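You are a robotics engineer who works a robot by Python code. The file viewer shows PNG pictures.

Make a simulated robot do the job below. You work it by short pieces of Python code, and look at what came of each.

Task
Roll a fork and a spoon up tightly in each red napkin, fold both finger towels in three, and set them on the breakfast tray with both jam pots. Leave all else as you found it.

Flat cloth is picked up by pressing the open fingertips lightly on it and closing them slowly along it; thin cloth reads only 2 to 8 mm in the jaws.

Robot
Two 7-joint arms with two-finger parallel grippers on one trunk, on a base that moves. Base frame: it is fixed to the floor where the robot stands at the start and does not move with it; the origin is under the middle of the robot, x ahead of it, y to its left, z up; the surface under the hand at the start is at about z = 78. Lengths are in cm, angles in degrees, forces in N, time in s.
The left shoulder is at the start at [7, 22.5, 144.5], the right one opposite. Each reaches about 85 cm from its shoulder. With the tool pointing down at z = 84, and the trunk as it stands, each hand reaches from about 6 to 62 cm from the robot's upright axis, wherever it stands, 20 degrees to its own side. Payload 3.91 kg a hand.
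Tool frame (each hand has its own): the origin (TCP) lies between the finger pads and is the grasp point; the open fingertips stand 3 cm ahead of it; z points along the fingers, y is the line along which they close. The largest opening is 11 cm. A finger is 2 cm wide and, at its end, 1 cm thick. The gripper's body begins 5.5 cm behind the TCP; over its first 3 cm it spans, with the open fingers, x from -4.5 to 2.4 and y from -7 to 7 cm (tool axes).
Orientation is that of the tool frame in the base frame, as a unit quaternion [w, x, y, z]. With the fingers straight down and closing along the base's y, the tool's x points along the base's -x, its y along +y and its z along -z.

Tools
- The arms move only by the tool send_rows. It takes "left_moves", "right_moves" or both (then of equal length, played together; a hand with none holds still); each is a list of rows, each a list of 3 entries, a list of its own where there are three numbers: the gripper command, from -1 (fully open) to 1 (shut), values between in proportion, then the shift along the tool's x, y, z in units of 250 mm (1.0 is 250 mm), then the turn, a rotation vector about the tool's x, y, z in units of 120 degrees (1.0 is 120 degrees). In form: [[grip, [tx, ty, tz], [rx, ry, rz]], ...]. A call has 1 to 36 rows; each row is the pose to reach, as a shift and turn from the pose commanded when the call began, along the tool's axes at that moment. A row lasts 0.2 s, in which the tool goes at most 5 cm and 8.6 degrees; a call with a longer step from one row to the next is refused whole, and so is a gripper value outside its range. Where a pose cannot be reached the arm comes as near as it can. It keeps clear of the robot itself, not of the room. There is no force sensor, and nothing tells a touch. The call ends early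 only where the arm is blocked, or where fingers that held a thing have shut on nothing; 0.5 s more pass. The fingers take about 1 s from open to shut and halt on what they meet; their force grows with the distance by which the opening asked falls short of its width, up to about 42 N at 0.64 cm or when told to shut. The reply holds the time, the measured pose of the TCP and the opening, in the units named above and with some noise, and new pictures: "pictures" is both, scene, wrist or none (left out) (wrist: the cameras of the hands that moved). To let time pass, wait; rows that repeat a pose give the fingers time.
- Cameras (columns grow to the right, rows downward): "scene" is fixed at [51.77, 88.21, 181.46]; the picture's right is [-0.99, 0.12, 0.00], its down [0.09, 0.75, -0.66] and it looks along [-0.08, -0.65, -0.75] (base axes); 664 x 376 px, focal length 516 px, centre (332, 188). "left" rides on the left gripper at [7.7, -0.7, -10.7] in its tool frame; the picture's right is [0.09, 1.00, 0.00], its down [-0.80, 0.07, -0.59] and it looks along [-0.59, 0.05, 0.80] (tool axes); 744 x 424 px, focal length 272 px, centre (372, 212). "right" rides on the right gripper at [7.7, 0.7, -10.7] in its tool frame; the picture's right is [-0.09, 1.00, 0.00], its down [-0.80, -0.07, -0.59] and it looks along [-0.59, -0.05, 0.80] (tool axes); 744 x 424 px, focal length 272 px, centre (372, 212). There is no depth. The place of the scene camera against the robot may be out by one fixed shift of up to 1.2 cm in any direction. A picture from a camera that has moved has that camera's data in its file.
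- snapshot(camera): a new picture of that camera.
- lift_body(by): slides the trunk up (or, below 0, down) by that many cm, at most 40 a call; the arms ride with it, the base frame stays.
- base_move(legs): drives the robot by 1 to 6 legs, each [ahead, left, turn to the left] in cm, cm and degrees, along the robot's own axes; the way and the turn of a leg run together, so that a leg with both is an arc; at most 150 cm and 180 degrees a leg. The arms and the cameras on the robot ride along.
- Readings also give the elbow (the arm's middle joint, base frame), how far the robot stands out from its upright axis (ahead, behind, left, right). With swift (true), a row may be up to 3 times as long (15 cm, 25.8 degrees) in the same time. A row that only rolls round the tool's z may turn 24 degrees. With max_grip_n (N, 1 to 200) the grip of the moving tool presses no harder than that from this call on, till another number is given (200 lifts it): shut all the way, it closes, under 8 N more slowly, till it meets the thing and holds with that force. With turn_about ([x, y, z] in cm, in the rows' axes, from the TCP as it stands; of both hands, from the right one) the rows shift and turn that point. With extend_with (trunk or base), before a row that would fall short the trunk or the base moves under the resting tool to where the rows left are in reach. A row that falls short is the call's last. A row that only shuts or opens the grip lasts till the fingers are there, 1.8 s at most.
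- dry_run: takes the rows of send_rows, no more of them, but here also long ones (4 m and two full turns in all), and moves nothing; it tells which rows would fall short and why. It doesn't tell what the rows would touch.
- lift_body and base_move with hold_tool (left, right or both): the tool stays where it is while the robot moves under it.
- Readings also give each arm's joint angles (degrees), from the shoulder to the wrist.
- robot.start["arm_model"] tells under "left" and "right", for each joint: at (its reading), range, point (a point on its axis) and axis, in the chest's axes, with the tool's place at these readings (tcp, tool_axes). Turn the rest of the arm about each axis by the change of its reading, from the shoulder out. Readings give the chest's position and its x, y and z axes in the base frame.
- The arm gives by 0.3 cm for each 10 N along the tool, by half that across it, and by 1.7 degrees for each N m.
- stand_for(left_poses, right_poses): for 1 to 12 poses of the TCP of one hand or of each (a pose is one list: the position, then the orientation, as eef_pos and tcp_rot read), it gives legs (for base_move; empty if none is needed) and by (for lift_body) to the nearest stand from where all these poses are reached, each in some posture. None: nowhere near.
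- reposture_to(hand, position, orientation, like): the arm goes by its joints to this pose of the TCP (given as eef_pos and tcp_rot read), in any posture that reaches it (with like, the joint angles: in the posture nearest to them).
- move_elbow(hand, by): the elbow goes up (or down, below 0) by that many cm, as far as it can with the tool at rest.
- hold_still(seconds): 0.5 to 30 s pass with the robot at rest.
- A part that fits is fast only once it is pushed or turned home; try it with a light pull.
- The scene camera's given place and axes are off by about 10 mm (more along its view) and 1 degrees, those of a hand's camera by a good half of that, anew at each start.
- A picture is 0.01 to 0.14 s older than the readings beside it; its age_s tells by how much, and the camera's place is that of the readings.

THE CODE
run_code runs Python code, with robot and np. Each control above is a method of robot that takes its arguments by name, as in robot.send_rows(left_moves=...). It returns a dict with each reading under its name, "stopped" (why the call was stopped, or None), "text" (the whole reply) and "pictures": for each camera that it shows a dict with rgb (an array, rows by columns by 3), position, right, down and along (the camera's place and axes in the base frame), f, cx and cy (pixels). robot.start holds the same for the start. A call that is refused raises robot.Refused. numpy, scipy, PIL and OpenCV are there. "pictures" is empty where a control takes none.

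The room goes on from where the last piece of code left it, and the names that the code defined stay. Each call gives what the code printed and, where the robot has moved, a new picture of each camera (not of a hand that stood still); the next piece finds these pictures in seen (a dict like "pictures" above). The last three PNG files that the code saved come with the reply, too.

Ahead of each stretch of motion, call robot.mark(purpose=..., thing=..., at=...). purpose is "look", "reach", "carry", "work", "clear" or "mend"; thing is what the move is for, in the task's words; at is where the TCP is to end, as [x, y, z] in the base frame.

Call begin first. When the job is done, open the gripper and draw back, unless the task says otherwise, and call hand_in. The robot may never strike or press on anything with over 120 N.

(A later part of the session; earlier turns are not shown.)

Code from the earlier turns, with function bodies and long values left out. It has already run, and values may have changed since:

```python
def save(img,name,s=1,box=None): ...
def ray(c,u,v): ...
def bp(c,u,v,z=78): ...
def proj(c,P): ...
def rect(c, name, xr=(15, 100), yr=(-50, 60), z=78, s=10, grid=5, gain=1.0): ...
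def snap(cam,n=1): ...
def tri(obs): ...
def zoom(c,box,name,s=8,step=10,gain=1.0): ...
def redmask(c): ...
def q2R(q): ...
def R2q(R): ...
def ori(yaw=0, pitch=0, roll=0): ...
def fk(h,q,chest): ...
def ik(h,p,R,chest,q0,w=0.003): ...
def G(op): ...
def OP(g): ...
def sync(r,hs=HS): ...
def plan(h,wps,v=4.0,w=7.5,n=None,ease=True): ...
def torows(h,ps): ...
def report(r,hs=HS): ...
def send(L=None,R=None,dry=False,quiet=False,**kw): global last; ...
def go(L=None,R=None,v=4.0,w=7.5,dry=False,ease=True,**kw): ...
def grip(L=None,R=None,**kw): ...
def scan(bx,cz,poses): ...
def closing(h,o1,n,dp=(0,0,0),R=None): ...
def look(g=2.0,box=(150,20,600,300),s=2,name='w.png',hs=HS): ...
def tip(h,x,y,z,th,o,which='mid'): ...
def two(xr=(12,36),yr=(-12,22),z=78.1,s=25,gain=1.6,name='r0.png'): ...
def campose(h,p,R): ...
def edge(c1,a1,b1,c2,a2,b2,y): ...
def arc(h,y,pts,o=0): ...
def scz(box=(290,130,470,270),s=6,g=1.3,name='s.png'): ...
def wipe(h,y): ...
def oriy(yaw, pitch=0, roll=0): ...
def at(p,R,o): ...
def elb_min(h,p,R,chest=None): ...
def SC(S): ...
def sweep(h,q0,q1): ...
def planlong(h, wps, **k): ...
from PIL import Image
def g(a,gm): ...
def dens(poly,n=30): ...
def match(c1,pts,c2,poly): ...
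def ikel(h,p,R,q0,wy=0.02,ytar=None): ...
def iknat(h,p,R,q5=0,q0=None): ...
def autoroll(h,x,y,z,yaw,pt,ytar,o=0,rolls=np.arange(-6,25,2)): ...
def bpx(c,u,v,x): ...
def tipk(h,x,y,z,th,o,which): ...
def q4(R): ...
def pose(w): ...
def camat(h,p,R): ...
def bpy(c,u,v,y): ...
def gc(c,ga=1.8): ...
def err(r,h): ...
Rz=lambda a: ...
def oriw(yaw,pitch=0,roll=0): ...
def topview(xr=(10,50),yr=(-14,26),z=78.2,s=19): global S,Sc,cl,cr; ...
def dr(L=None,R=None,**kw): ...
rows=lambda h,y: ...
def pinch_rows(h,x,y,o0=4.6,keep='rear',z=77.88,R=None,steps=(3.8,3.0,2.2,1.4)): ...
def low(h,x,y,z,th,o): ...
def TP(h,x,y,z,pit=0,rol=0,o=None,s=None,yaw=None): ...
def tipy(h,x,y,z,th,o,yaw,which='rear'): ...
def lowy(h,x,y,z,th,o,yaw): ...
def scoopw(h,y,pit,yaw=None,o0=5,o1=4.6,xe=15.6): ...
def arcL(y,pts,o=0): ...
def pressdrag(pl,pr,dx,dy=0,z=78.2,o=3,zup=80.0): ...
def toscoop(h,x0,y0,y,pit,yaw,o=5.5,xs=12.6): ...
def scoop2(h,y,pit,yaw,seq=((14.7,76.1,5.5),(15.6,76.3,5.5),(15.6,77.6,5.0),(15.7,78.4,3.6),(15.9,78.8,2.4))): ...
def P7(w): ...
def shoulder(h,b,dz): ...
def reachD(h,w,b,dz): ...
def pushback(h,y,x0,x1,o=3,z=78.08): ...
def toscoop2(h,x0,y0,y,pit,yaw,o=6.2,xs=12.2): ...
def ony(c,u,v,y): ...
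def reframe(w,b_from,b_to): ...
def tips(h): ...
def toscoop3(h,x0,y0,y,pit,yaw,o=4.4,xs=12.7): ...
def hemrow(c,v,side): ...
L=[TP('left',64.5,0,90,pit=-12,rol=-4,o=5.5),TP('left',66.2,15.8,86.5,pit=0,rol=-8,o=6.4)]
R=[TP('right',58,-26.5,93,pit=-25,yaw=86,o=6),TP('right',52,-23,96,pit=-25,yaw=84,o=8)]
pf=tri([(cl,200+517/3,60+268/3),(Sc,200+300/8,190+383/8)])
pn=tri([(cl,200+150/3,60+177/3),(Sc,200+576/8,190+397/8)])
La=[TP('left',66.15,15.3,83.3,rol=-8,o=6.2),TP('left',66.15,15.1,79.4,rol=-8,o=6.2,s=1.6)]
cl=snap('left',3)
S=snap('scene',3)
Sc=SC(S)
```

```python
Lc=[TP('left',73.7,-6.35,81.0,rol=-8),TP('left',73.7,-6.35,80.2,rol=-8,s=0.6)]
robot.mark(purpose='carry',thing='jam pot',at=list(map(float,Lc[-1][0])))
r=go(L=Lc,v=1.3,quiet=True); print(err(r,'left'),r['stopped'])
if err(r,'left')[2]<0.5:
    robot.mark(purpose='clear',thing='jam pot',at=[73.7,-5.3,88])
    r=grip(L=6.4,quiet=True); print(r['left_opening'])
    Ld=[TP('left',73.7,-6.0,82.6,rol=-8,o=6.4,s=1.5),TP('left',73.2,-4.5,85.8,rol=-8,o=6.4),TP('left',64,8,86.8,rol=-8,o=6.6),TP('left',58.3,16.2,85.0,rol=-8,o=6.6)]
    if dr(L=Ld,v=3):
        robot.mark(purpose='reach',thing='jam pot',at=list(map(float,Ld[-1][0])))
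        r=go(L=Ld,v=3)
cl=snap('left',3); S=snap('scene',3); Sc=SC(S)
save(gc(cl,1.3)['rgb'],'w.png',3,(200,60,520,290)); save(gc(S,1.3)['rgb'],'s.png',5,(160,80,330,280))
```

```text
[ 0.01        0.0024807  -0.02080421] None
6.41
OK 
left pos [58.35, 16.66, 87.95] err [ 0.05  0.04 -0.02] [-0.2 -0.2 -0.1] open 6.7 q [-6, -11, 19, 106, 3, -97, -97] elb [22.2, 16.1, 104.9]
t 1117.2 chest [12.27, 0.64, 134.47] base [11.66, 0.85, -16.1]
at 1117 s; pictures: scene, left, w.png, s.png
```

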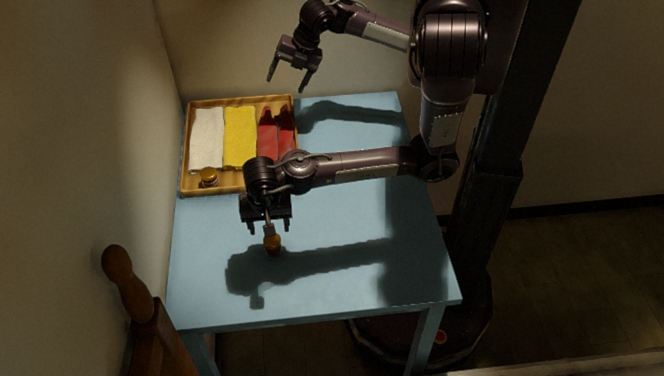

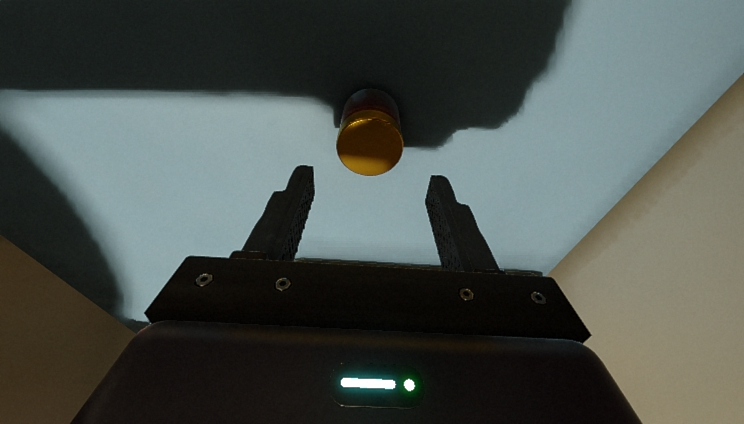

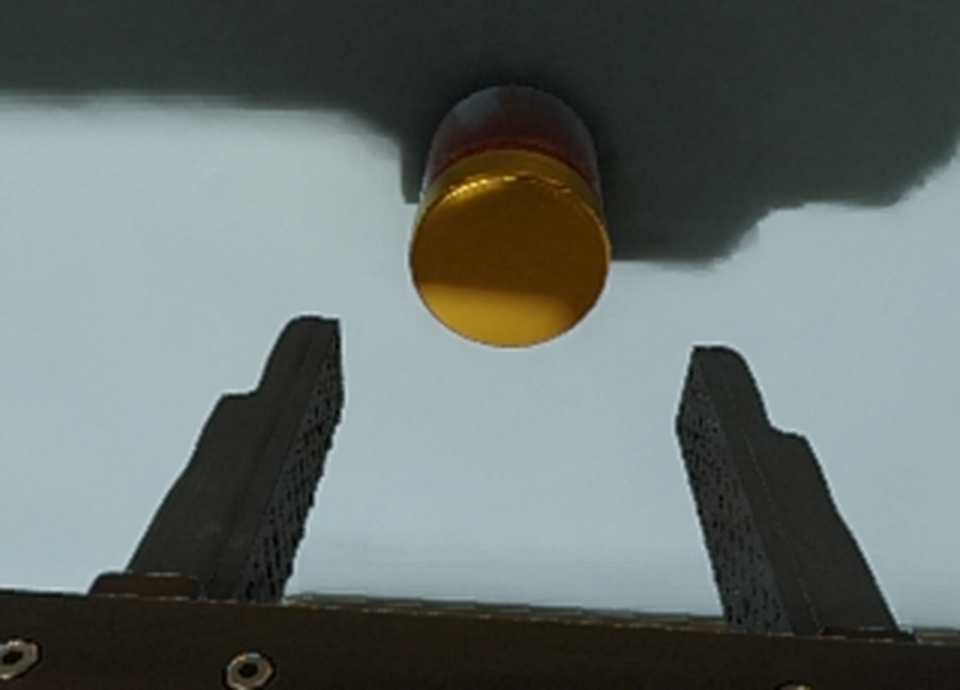

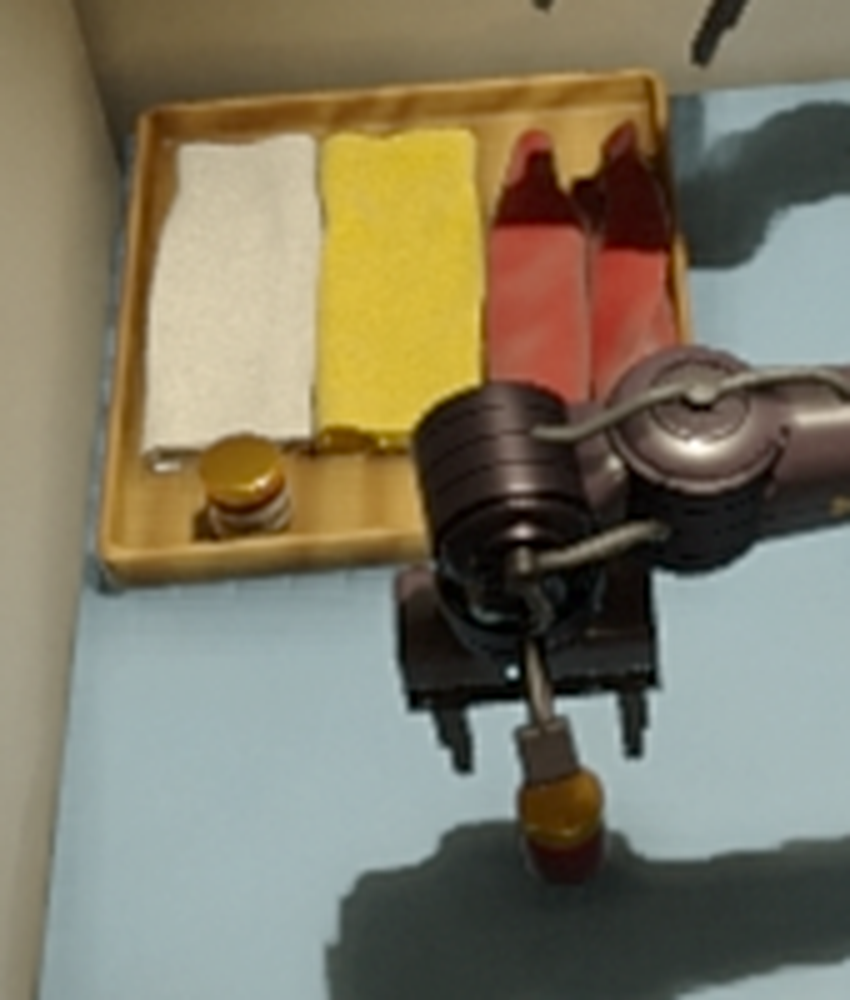

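```python
a=bp(cl,200+410/3,60+255/3,82.45); b=bp(cl,200+611/3,60+264/3,82.45); e=bp(cl,200+515/3,60+85/3,78.1); print(a,b,e)
px=(a[0]+b[0])/2; py=((a[1]+b[1])/2+e[1]-2.2)/2; print(px,py)
La=[TP('left',px,py,83.0,rol=-8,o=6.4),TP('left',px,py-0.2,79.4,rol=-8,o=6.4,s=1.6)]
if abs(px-58.1)<0.7 and abs(py-16.6)<0.8 and dr(L=La,v=2):
    robot.mark(purpose='reach',thing='jam pot',at=list(map(float,La[-1][0])))
    r=go(L=La,v=2,quiet=True); print(err(r,'left'))
    r=grip(L=0,max_grip_n=15)
    if 3.6<r['left_opening']<4.8:
        Lb=[TP('left',px+0.3,py-0.8,81.7,rol=-8),TP('left',60,11,83.8,rol=-8),TP('left',64.5,-2,84.3,rol=-8),TP('left',66.0,-6.3,83.0,rol=-8),TP('left',66.0,-6.35,81.0,rol=-8,s=1.3),TP('left',66.0,-6.35,80.2,rol=-8,s=0.6)]
        if dr(L=Lb,v=2.5):
            robot.mark(purpose='carry',thing='jam pot',at=list(map(float,Lb[-1][0])))
            r=go(L=Lb,v=2.5)
cl=snap('left',3); save(gc(cl,1.5)['rgb'],'w.png',2.5,(150,0,600,290))
```

```text
[56.01613716 16.83814844 82.45      ] [60.18829476 17.00379726 82.45      ] [57.98174413 18.83130067 78.1       ]
58.10221596318871 16.776136762887372
left hand would fall short: row 5 (row 5: the arm would meet the robot's body; short by 0.5 cm and 0.0 degrees; another posture of the arm reaches the last pose; with extend_with the robot looks for a place from which the rows are in reach) ||
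at 1117 s; pictures: scene, w.png
```

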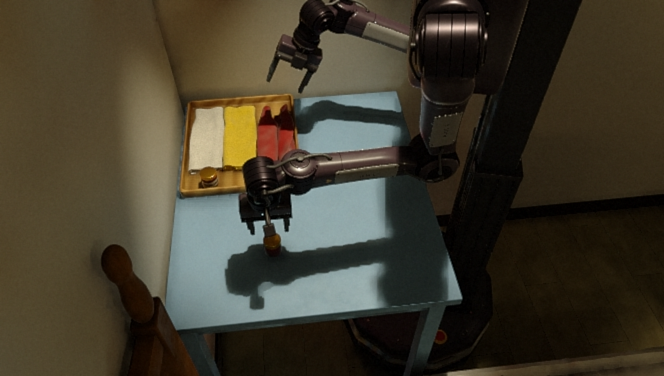

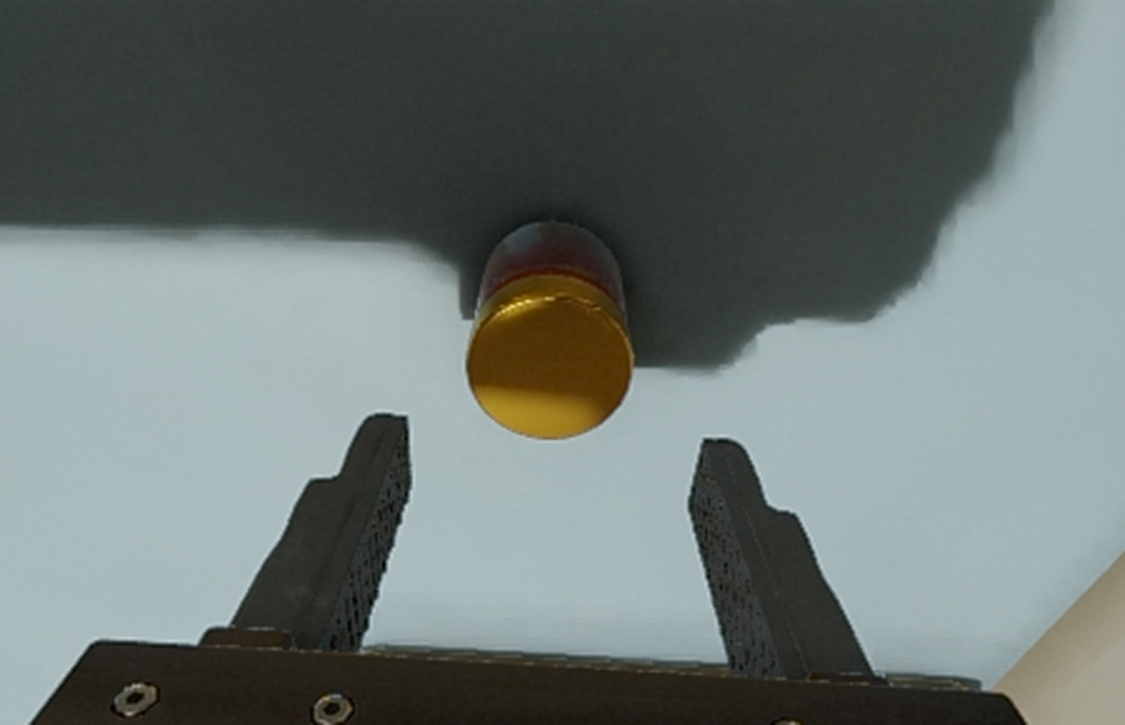

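```python
for rol,z in ((-8,80.0),(-12,79.4),(-15,79.4),(-4,79.4),(-12,79.8)):
    La=[TP('left',px,py,83.0,rol=rol,o=6.4),TP('left',px,py-0.25,z,rol=rol,o=6.4,s=1.6)]
    Lb=[TP('left',px+0.3,py-0.8,81.7,rol=rol),TP('left',60,11,83.8,rol=rol),TP('left',64.5,-2,84.3,rol=rol),TP('left',66.0,-6.3,83.0,rol=rol),TP('left',66.0,-6.35,z+0.8,rol=rol)]
    print(rol,z,end=' '); dr(L=La,v=2); dr(L=La+Lb,v=2)
```

```text
-8 80.0 OK 
OK 
-12 79.4 left hand would fall short: row 4, 5 (row 4: the arm would meet the robot's body; short by 0.6 cm and 0.0 degrees; another posture of the arm reaches the last pose; with extend_with the robot looks for a place from which the rows are in reach) || 
left hand would fall short: row 4, 13, 14, 15, 16, 17, 18, 19, 20 (row 4: the arm would meet the robot's body; short by 1.1 cm and 0.0 degrees; another posture of the arm reaches the last pose; with extend_with the robot looks for a place from which the rows are in reach) || 
-15 79.4 left hand would fall short: row 4, 5 (row 4: the arm would meet the robot's body; short by 1.2 cm and 0.0 degrees; another posture of the arm reaches the last pose; with extend_with the robot looks for a place from which the rows are in reach) || 
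left hand would fall short: row 4, 12, 13, 14, 15, 16, 17, 18, 19, 20 (row 4: the arm would meet the robot's body; short by 1.0 cm and 0.0 degrees; another posture of the arm reaches the last pose; with extend_with the robot looks for a place from which the rows are in reach) || 
-4 79.4 OK 
OK 
-12 79.8 left hand would fall short: row 5 (row 5: the arm would meet the robot's body; short by 0.6 cm and 0.0 degrees; another posture of the arm reaches the last pose; with extend_with the robot looks for a place from which the rows are in reach) || 
left hand would fall short: row 4, 12, 13, 14, 15, 16, 17, 18, 19 (row 4: the arm would meet the robot's body; short by 0.5 cm and 0.0 degrees; another posture of the arm reaches the last pose; with extend_with the robot looks for a place from which the rows are in reach) ||
at 1117 s; pictures: scene
```

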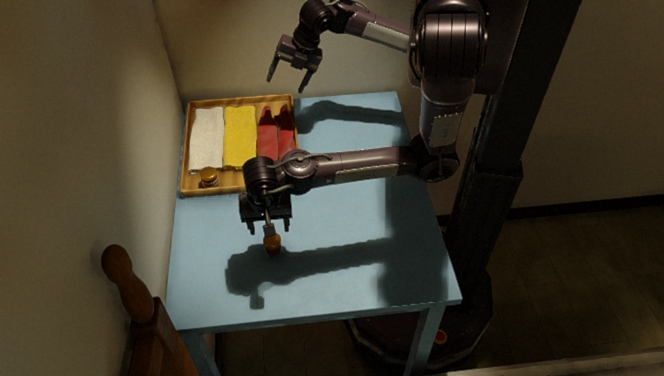

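```python
rol=-3.5
La=[TP('left',px,py,83.0,rol=rol,o=6.4),TP('left',px,py-0.1,79.6,rol=rol,o=6.4,s=1.6)]
if dr(L=La,v=2):
    robot.mark(purpose='reach',thing='jam pot',at=list(map(float,La[-1][0])))
    r=go(L=La,v=2,quiet=True); print(err(r,'left'))
    r=grip(L=0,max_grip_n=15)
    if 3.6<r['left_opening']<4.8:
        Lb=[TP('left',px+0.3,py-0.7,81.9,rol=rol),TP('left',60,11,84.0,rol=rol),TP('left',64.5,-2,84.5,rol=rol),TP('left',66.0,-6.35,83.2,rol=rol),TP('left',66.0,-6.4,81.2,rol=rol,s=1.3),TP('left',66.0,-6.4,80.4,rol=rol,s=0.6)]
        if dr(L=Lb,v=2.5):
            robot.mark(purpose='carry',thing='jam pot',at=list(map(float,Lb[-1][0])))
            r=go(L=Lb,v=2.5)
cl=snap('left',3); save(gc(cl,1.5)['rgb'],'w.png',2.5,(150,0,600,290))
```

```text
OK 
[ 0.04778404 -0.01928238 -0.0144044 ]
left pos [58.14, 16.84, 82.62] err [ 0.04 -0.02  0.03] [-0.2 -0.  -0.1] open 4.19 q [-8, -6, 14, 98, 3, -88, -92] elb [22.0, 18.4, 104.61]
t 1121.4 chest [12.24, 0.63, 134.47] base [11.66, 0.85, -16.1]
OK 
left pos [65.99, -6.33, 83.39] err [-0.01 -0.11 -0.  ] [-0.2  0.2 -0.1] open 4.19 q [19, -9, -12, 66, 8, -84, -68] elb [34.6, 12.5, 107.1]
t 1125.0 chest [12.36, 0.52, 134.47] base [11.66, 0.85, -16.1]
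at 1125 s; pictures: scene, left, w.png
```

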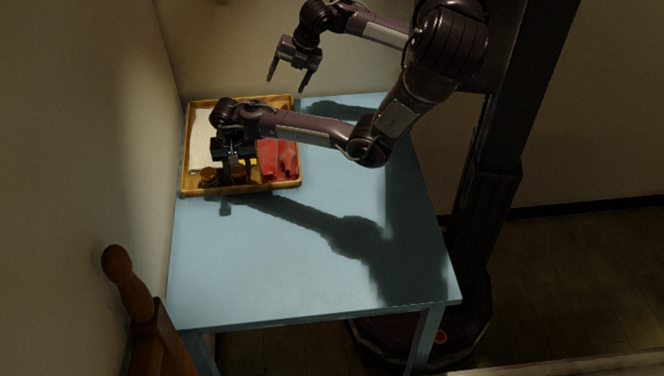

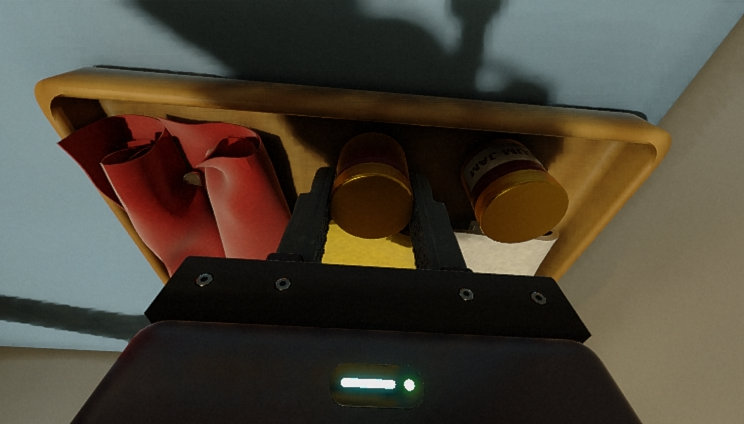

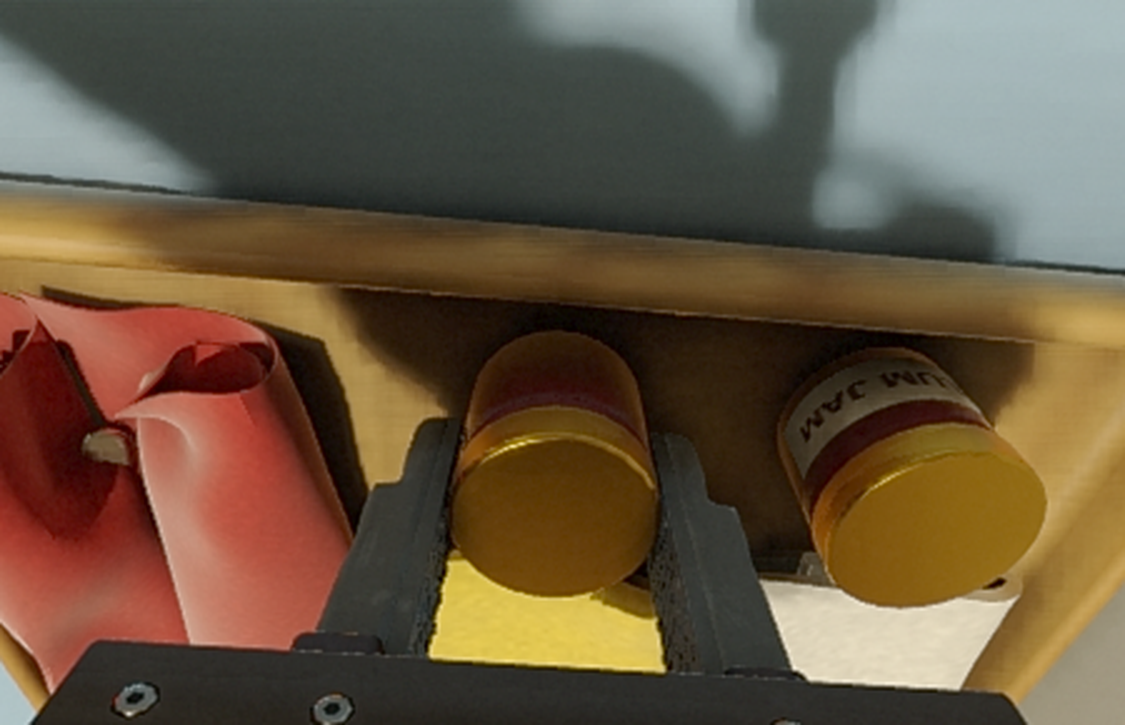

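```python
robot.mark(purpose='clear',thing='jam pot',at=[52,10,99])
r=grip(L=5.9,quiet=True); print(r['left_opening'])
Ld=[TP('left',66.0,-6.25,83,rol=rol,o=5.9,s=1.5),TP('left',65.5,-5.6,86.5,rol=rol,o=6),TP('left',59,-1,92,pit=-8,rol=-3,o=8)]
if dr(L=Ld,v=3): r=go(L=Ld,v=3)
cl=snap('left',4); cr=snap('right',4); S=snap('scene',4); Sc=SC(S)
save(gc(cl,1.5)['rgb'],'w.png',2.2,(100,0,650,300)); save(gc(cr,1.5)['rgb'],'r.png',3,(200,0,520,290)); save(gc(S,1.3)['rgb'],'s.png',7,(165,80,315,210))
```

```text
5.9
OK 
left pos [58.6, -0.93, 94.98] err [ 0.02 -0.09  0.01] [-0.   0.1 -0.1] open 7.99 q [2, 4, -21, 108, 9, -100, -61] elb [27.8, 20.8, 104.6]
t 1127.8 chest [12.27, 0.61, 134.47] base [11.66, 0.85, -16.1]
at 1128 s; pictures: scene, left, w.png, r.png, s.png
```

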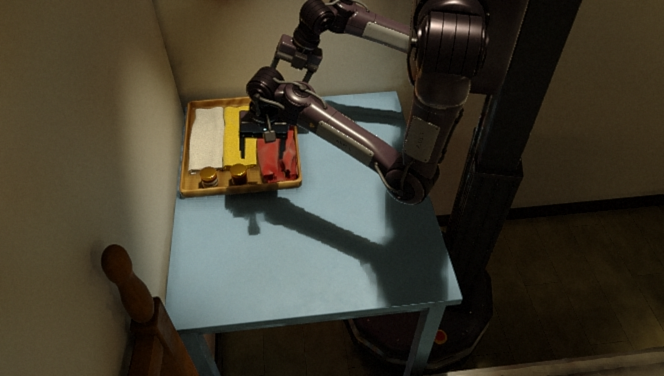

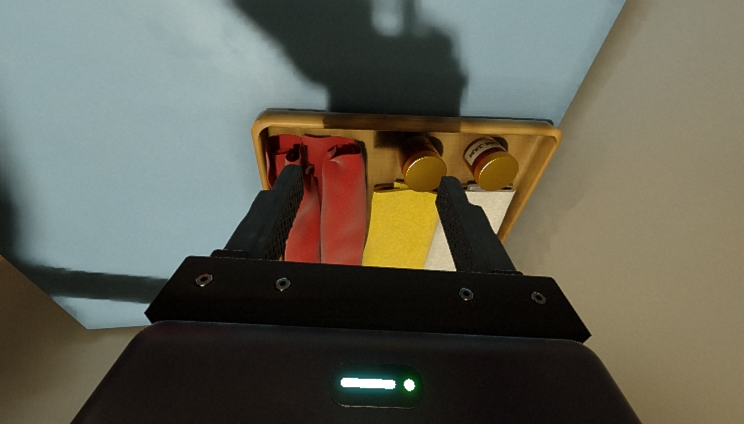

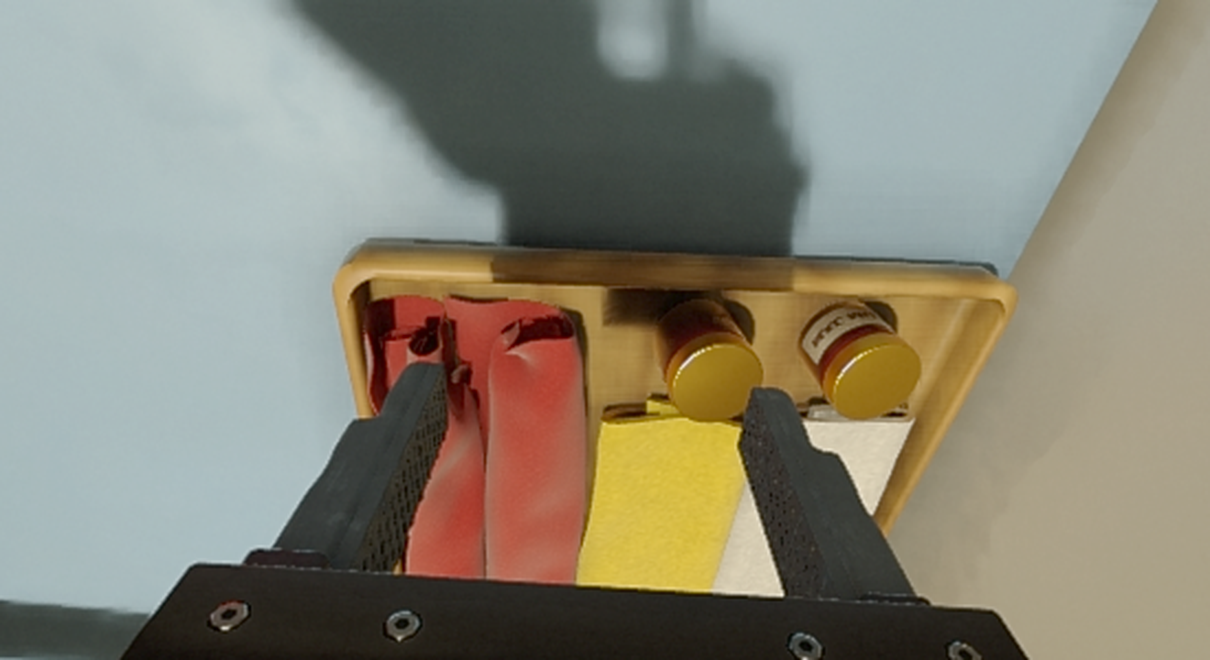

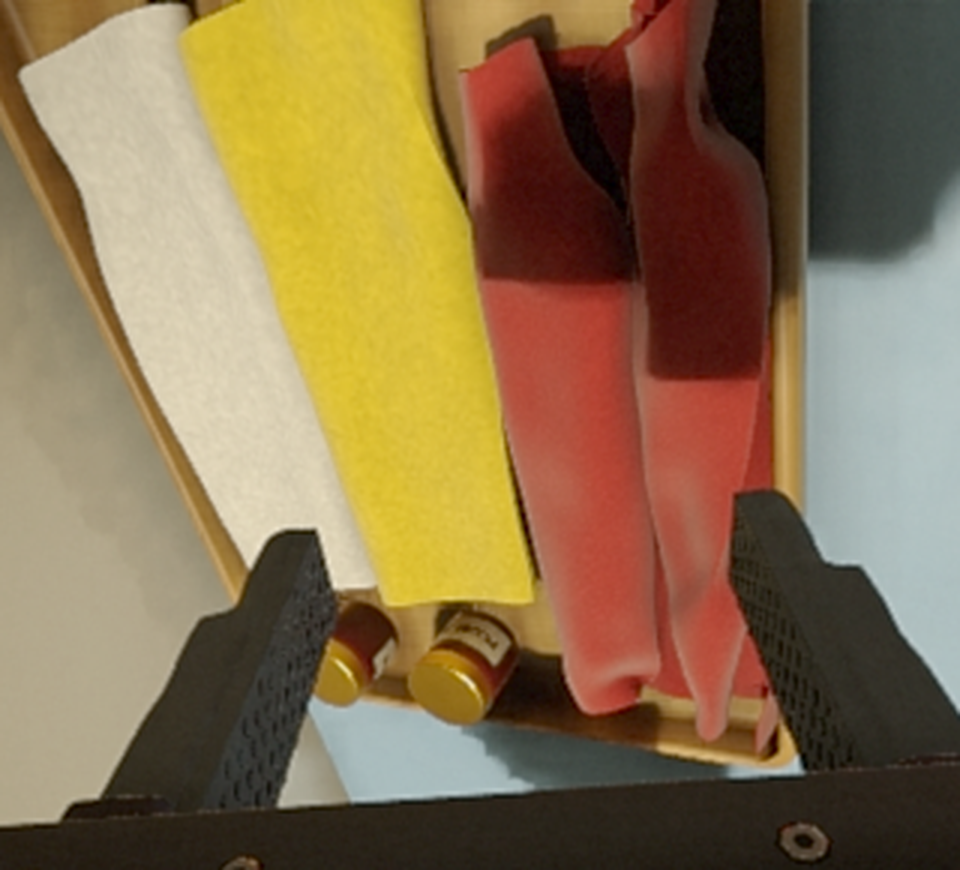

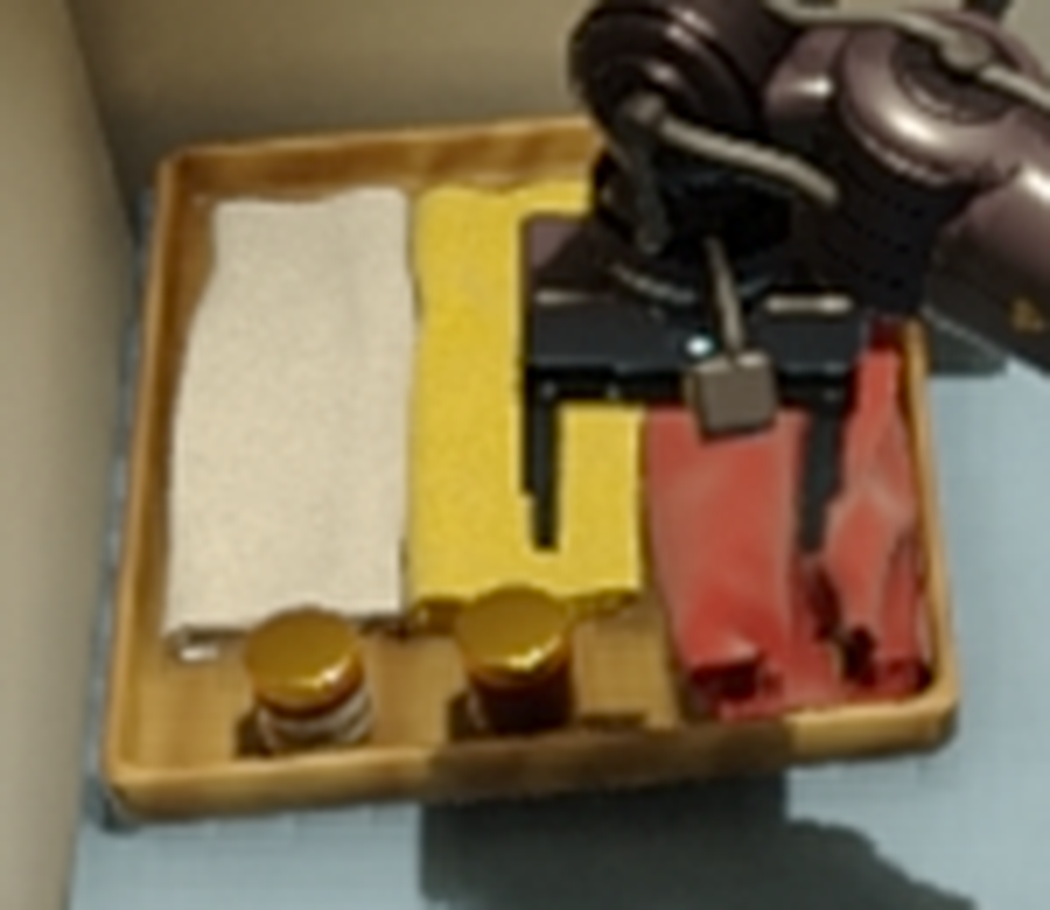

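```python
L=[TP('left',44,8,97,pit=-18,rol=0,yaw=-100,o=11)]; R=[TP('right',42,-21,97,pit=-25,yaw=80,o=11)]
if dr(L=L,R=R,v=3):
    robot.mark(purpose='clear',thing='breakfast tray',at=list(map(float,L[-1][0])))
    r=go(L=L,R=R,v=3)
S=snap('scene',5); Sc=SC(S)
save(gc(S,1.3)['rgb'],'s.png',7,(165,80,315,210)); save(gc(S,1.3)['rgb'],'r.png',2)
cr=snap('right',4); cl=snap('left',4)
Image.fromarray(np.vstack([gc(cl,1.5)['rgb'],gc(cr,1.5)['rgb']])).resize((1116,1272),Image.BICUBIC).save('w.png')
```

```text
OK 
left pos [43.17, 7.99, 99.89] err [ 0.1  -0.01  0.04] [ 0.   0.3 -0. ] open 10.8 q [-33, -1, -4, 144, -65, -99, -18] elb [10.7, 23.8, 108.2]
right pos [40.78, -20.97, 99.73] err [0.05 0.03 0.01] [-0.3  0.1  0.3] open 11.0 q [-28, 4, -6, 139, -46, -84, -43] elb [-0.2, -21.3, 107.2]
t 1131.2 chest [12.14, 0.66, 134.47] base [11.66, 0.85, -16.1]
at 1131 s; pictures: scene, right, left, s.png, r.png, w.png
```

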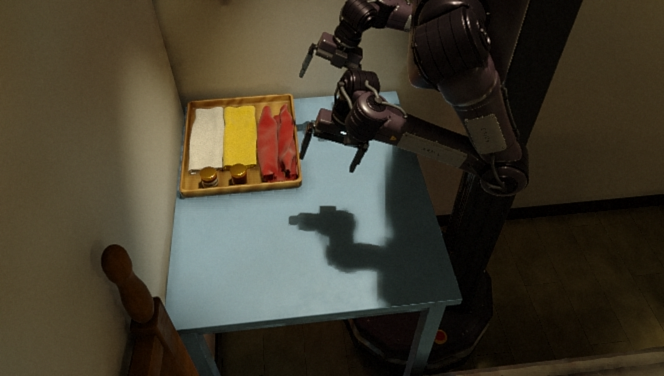

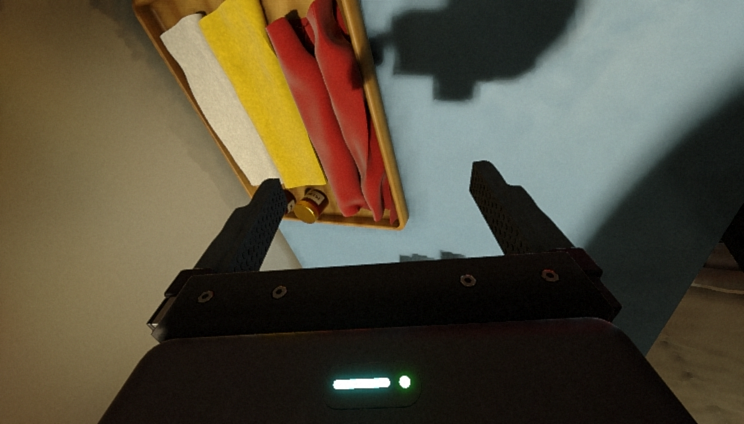

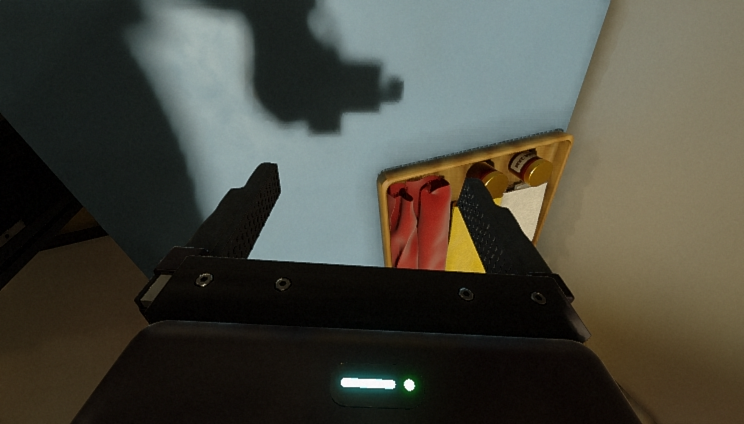

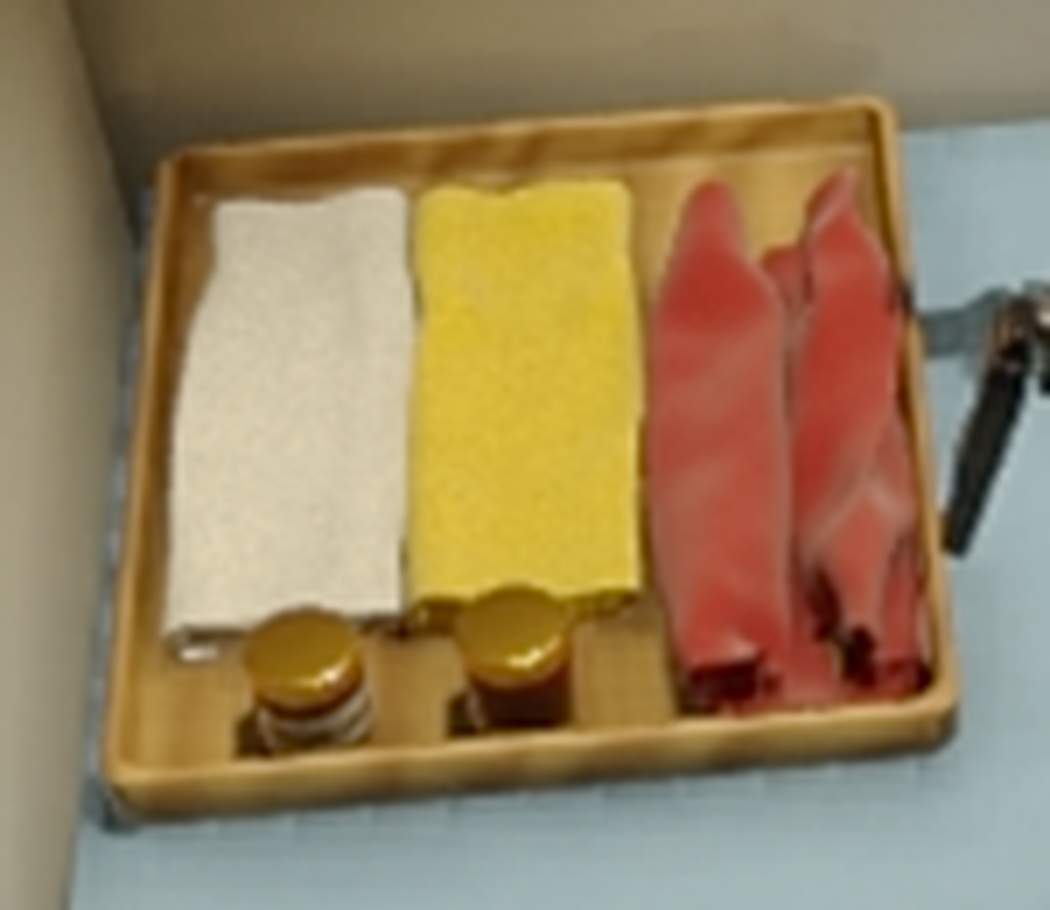

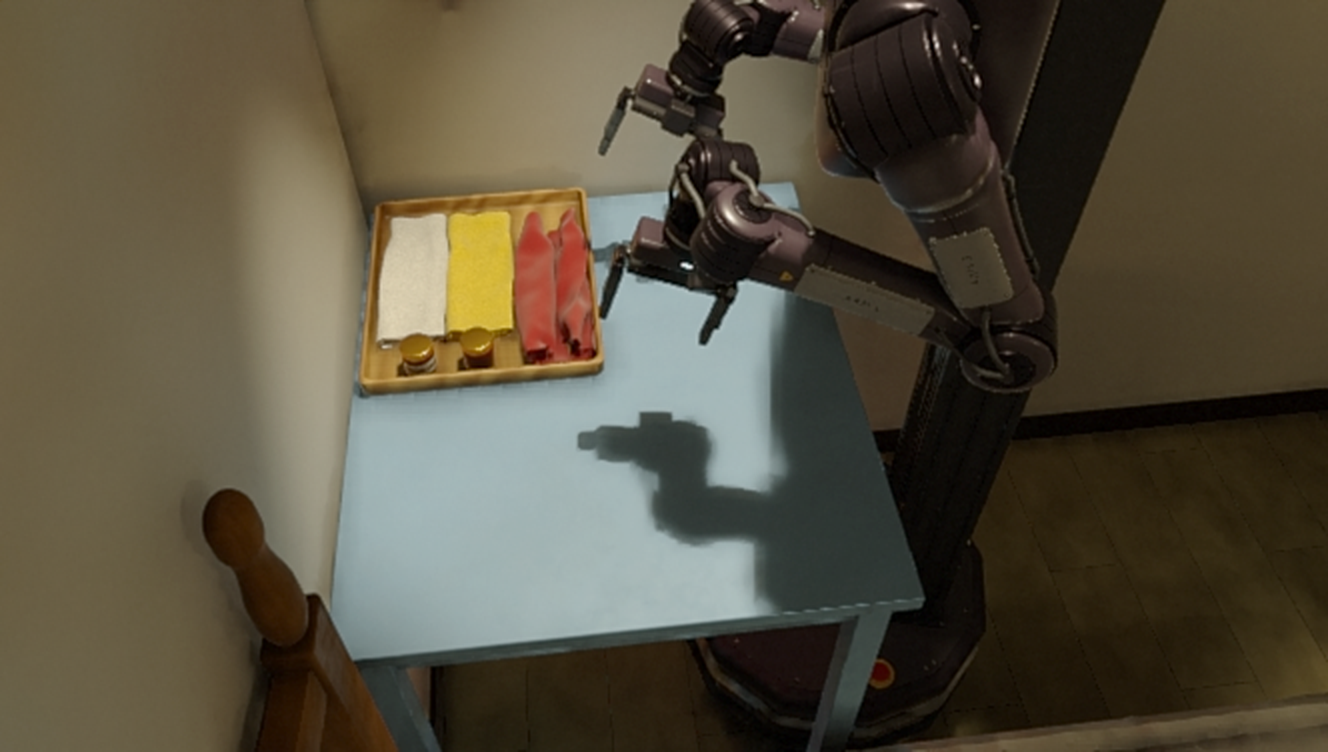

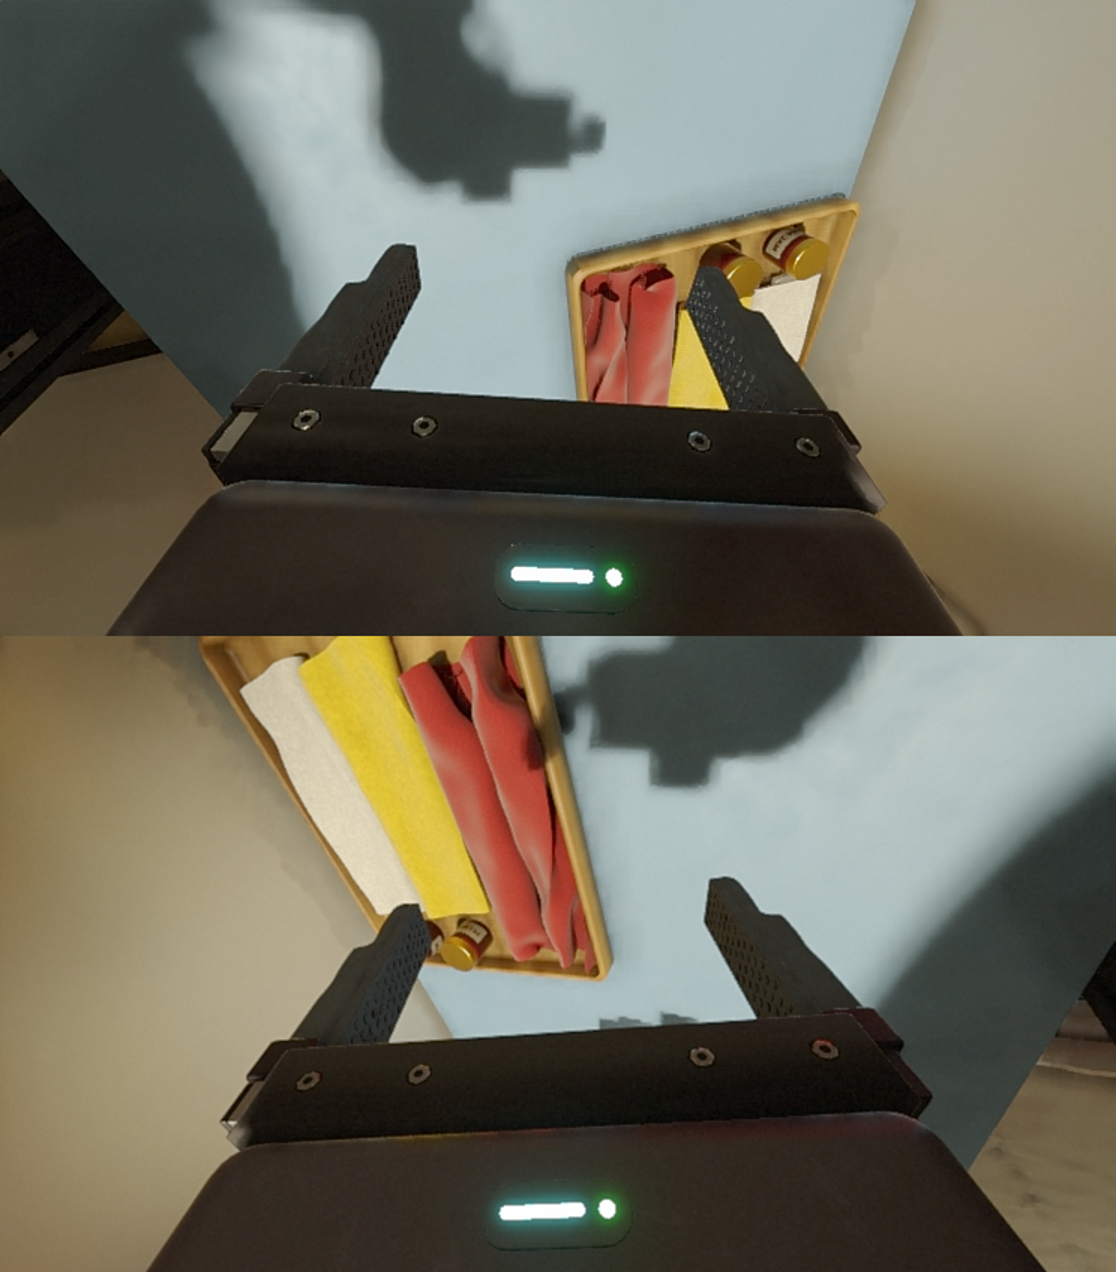

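Request:
hand_in()

```text
Handed in.
```

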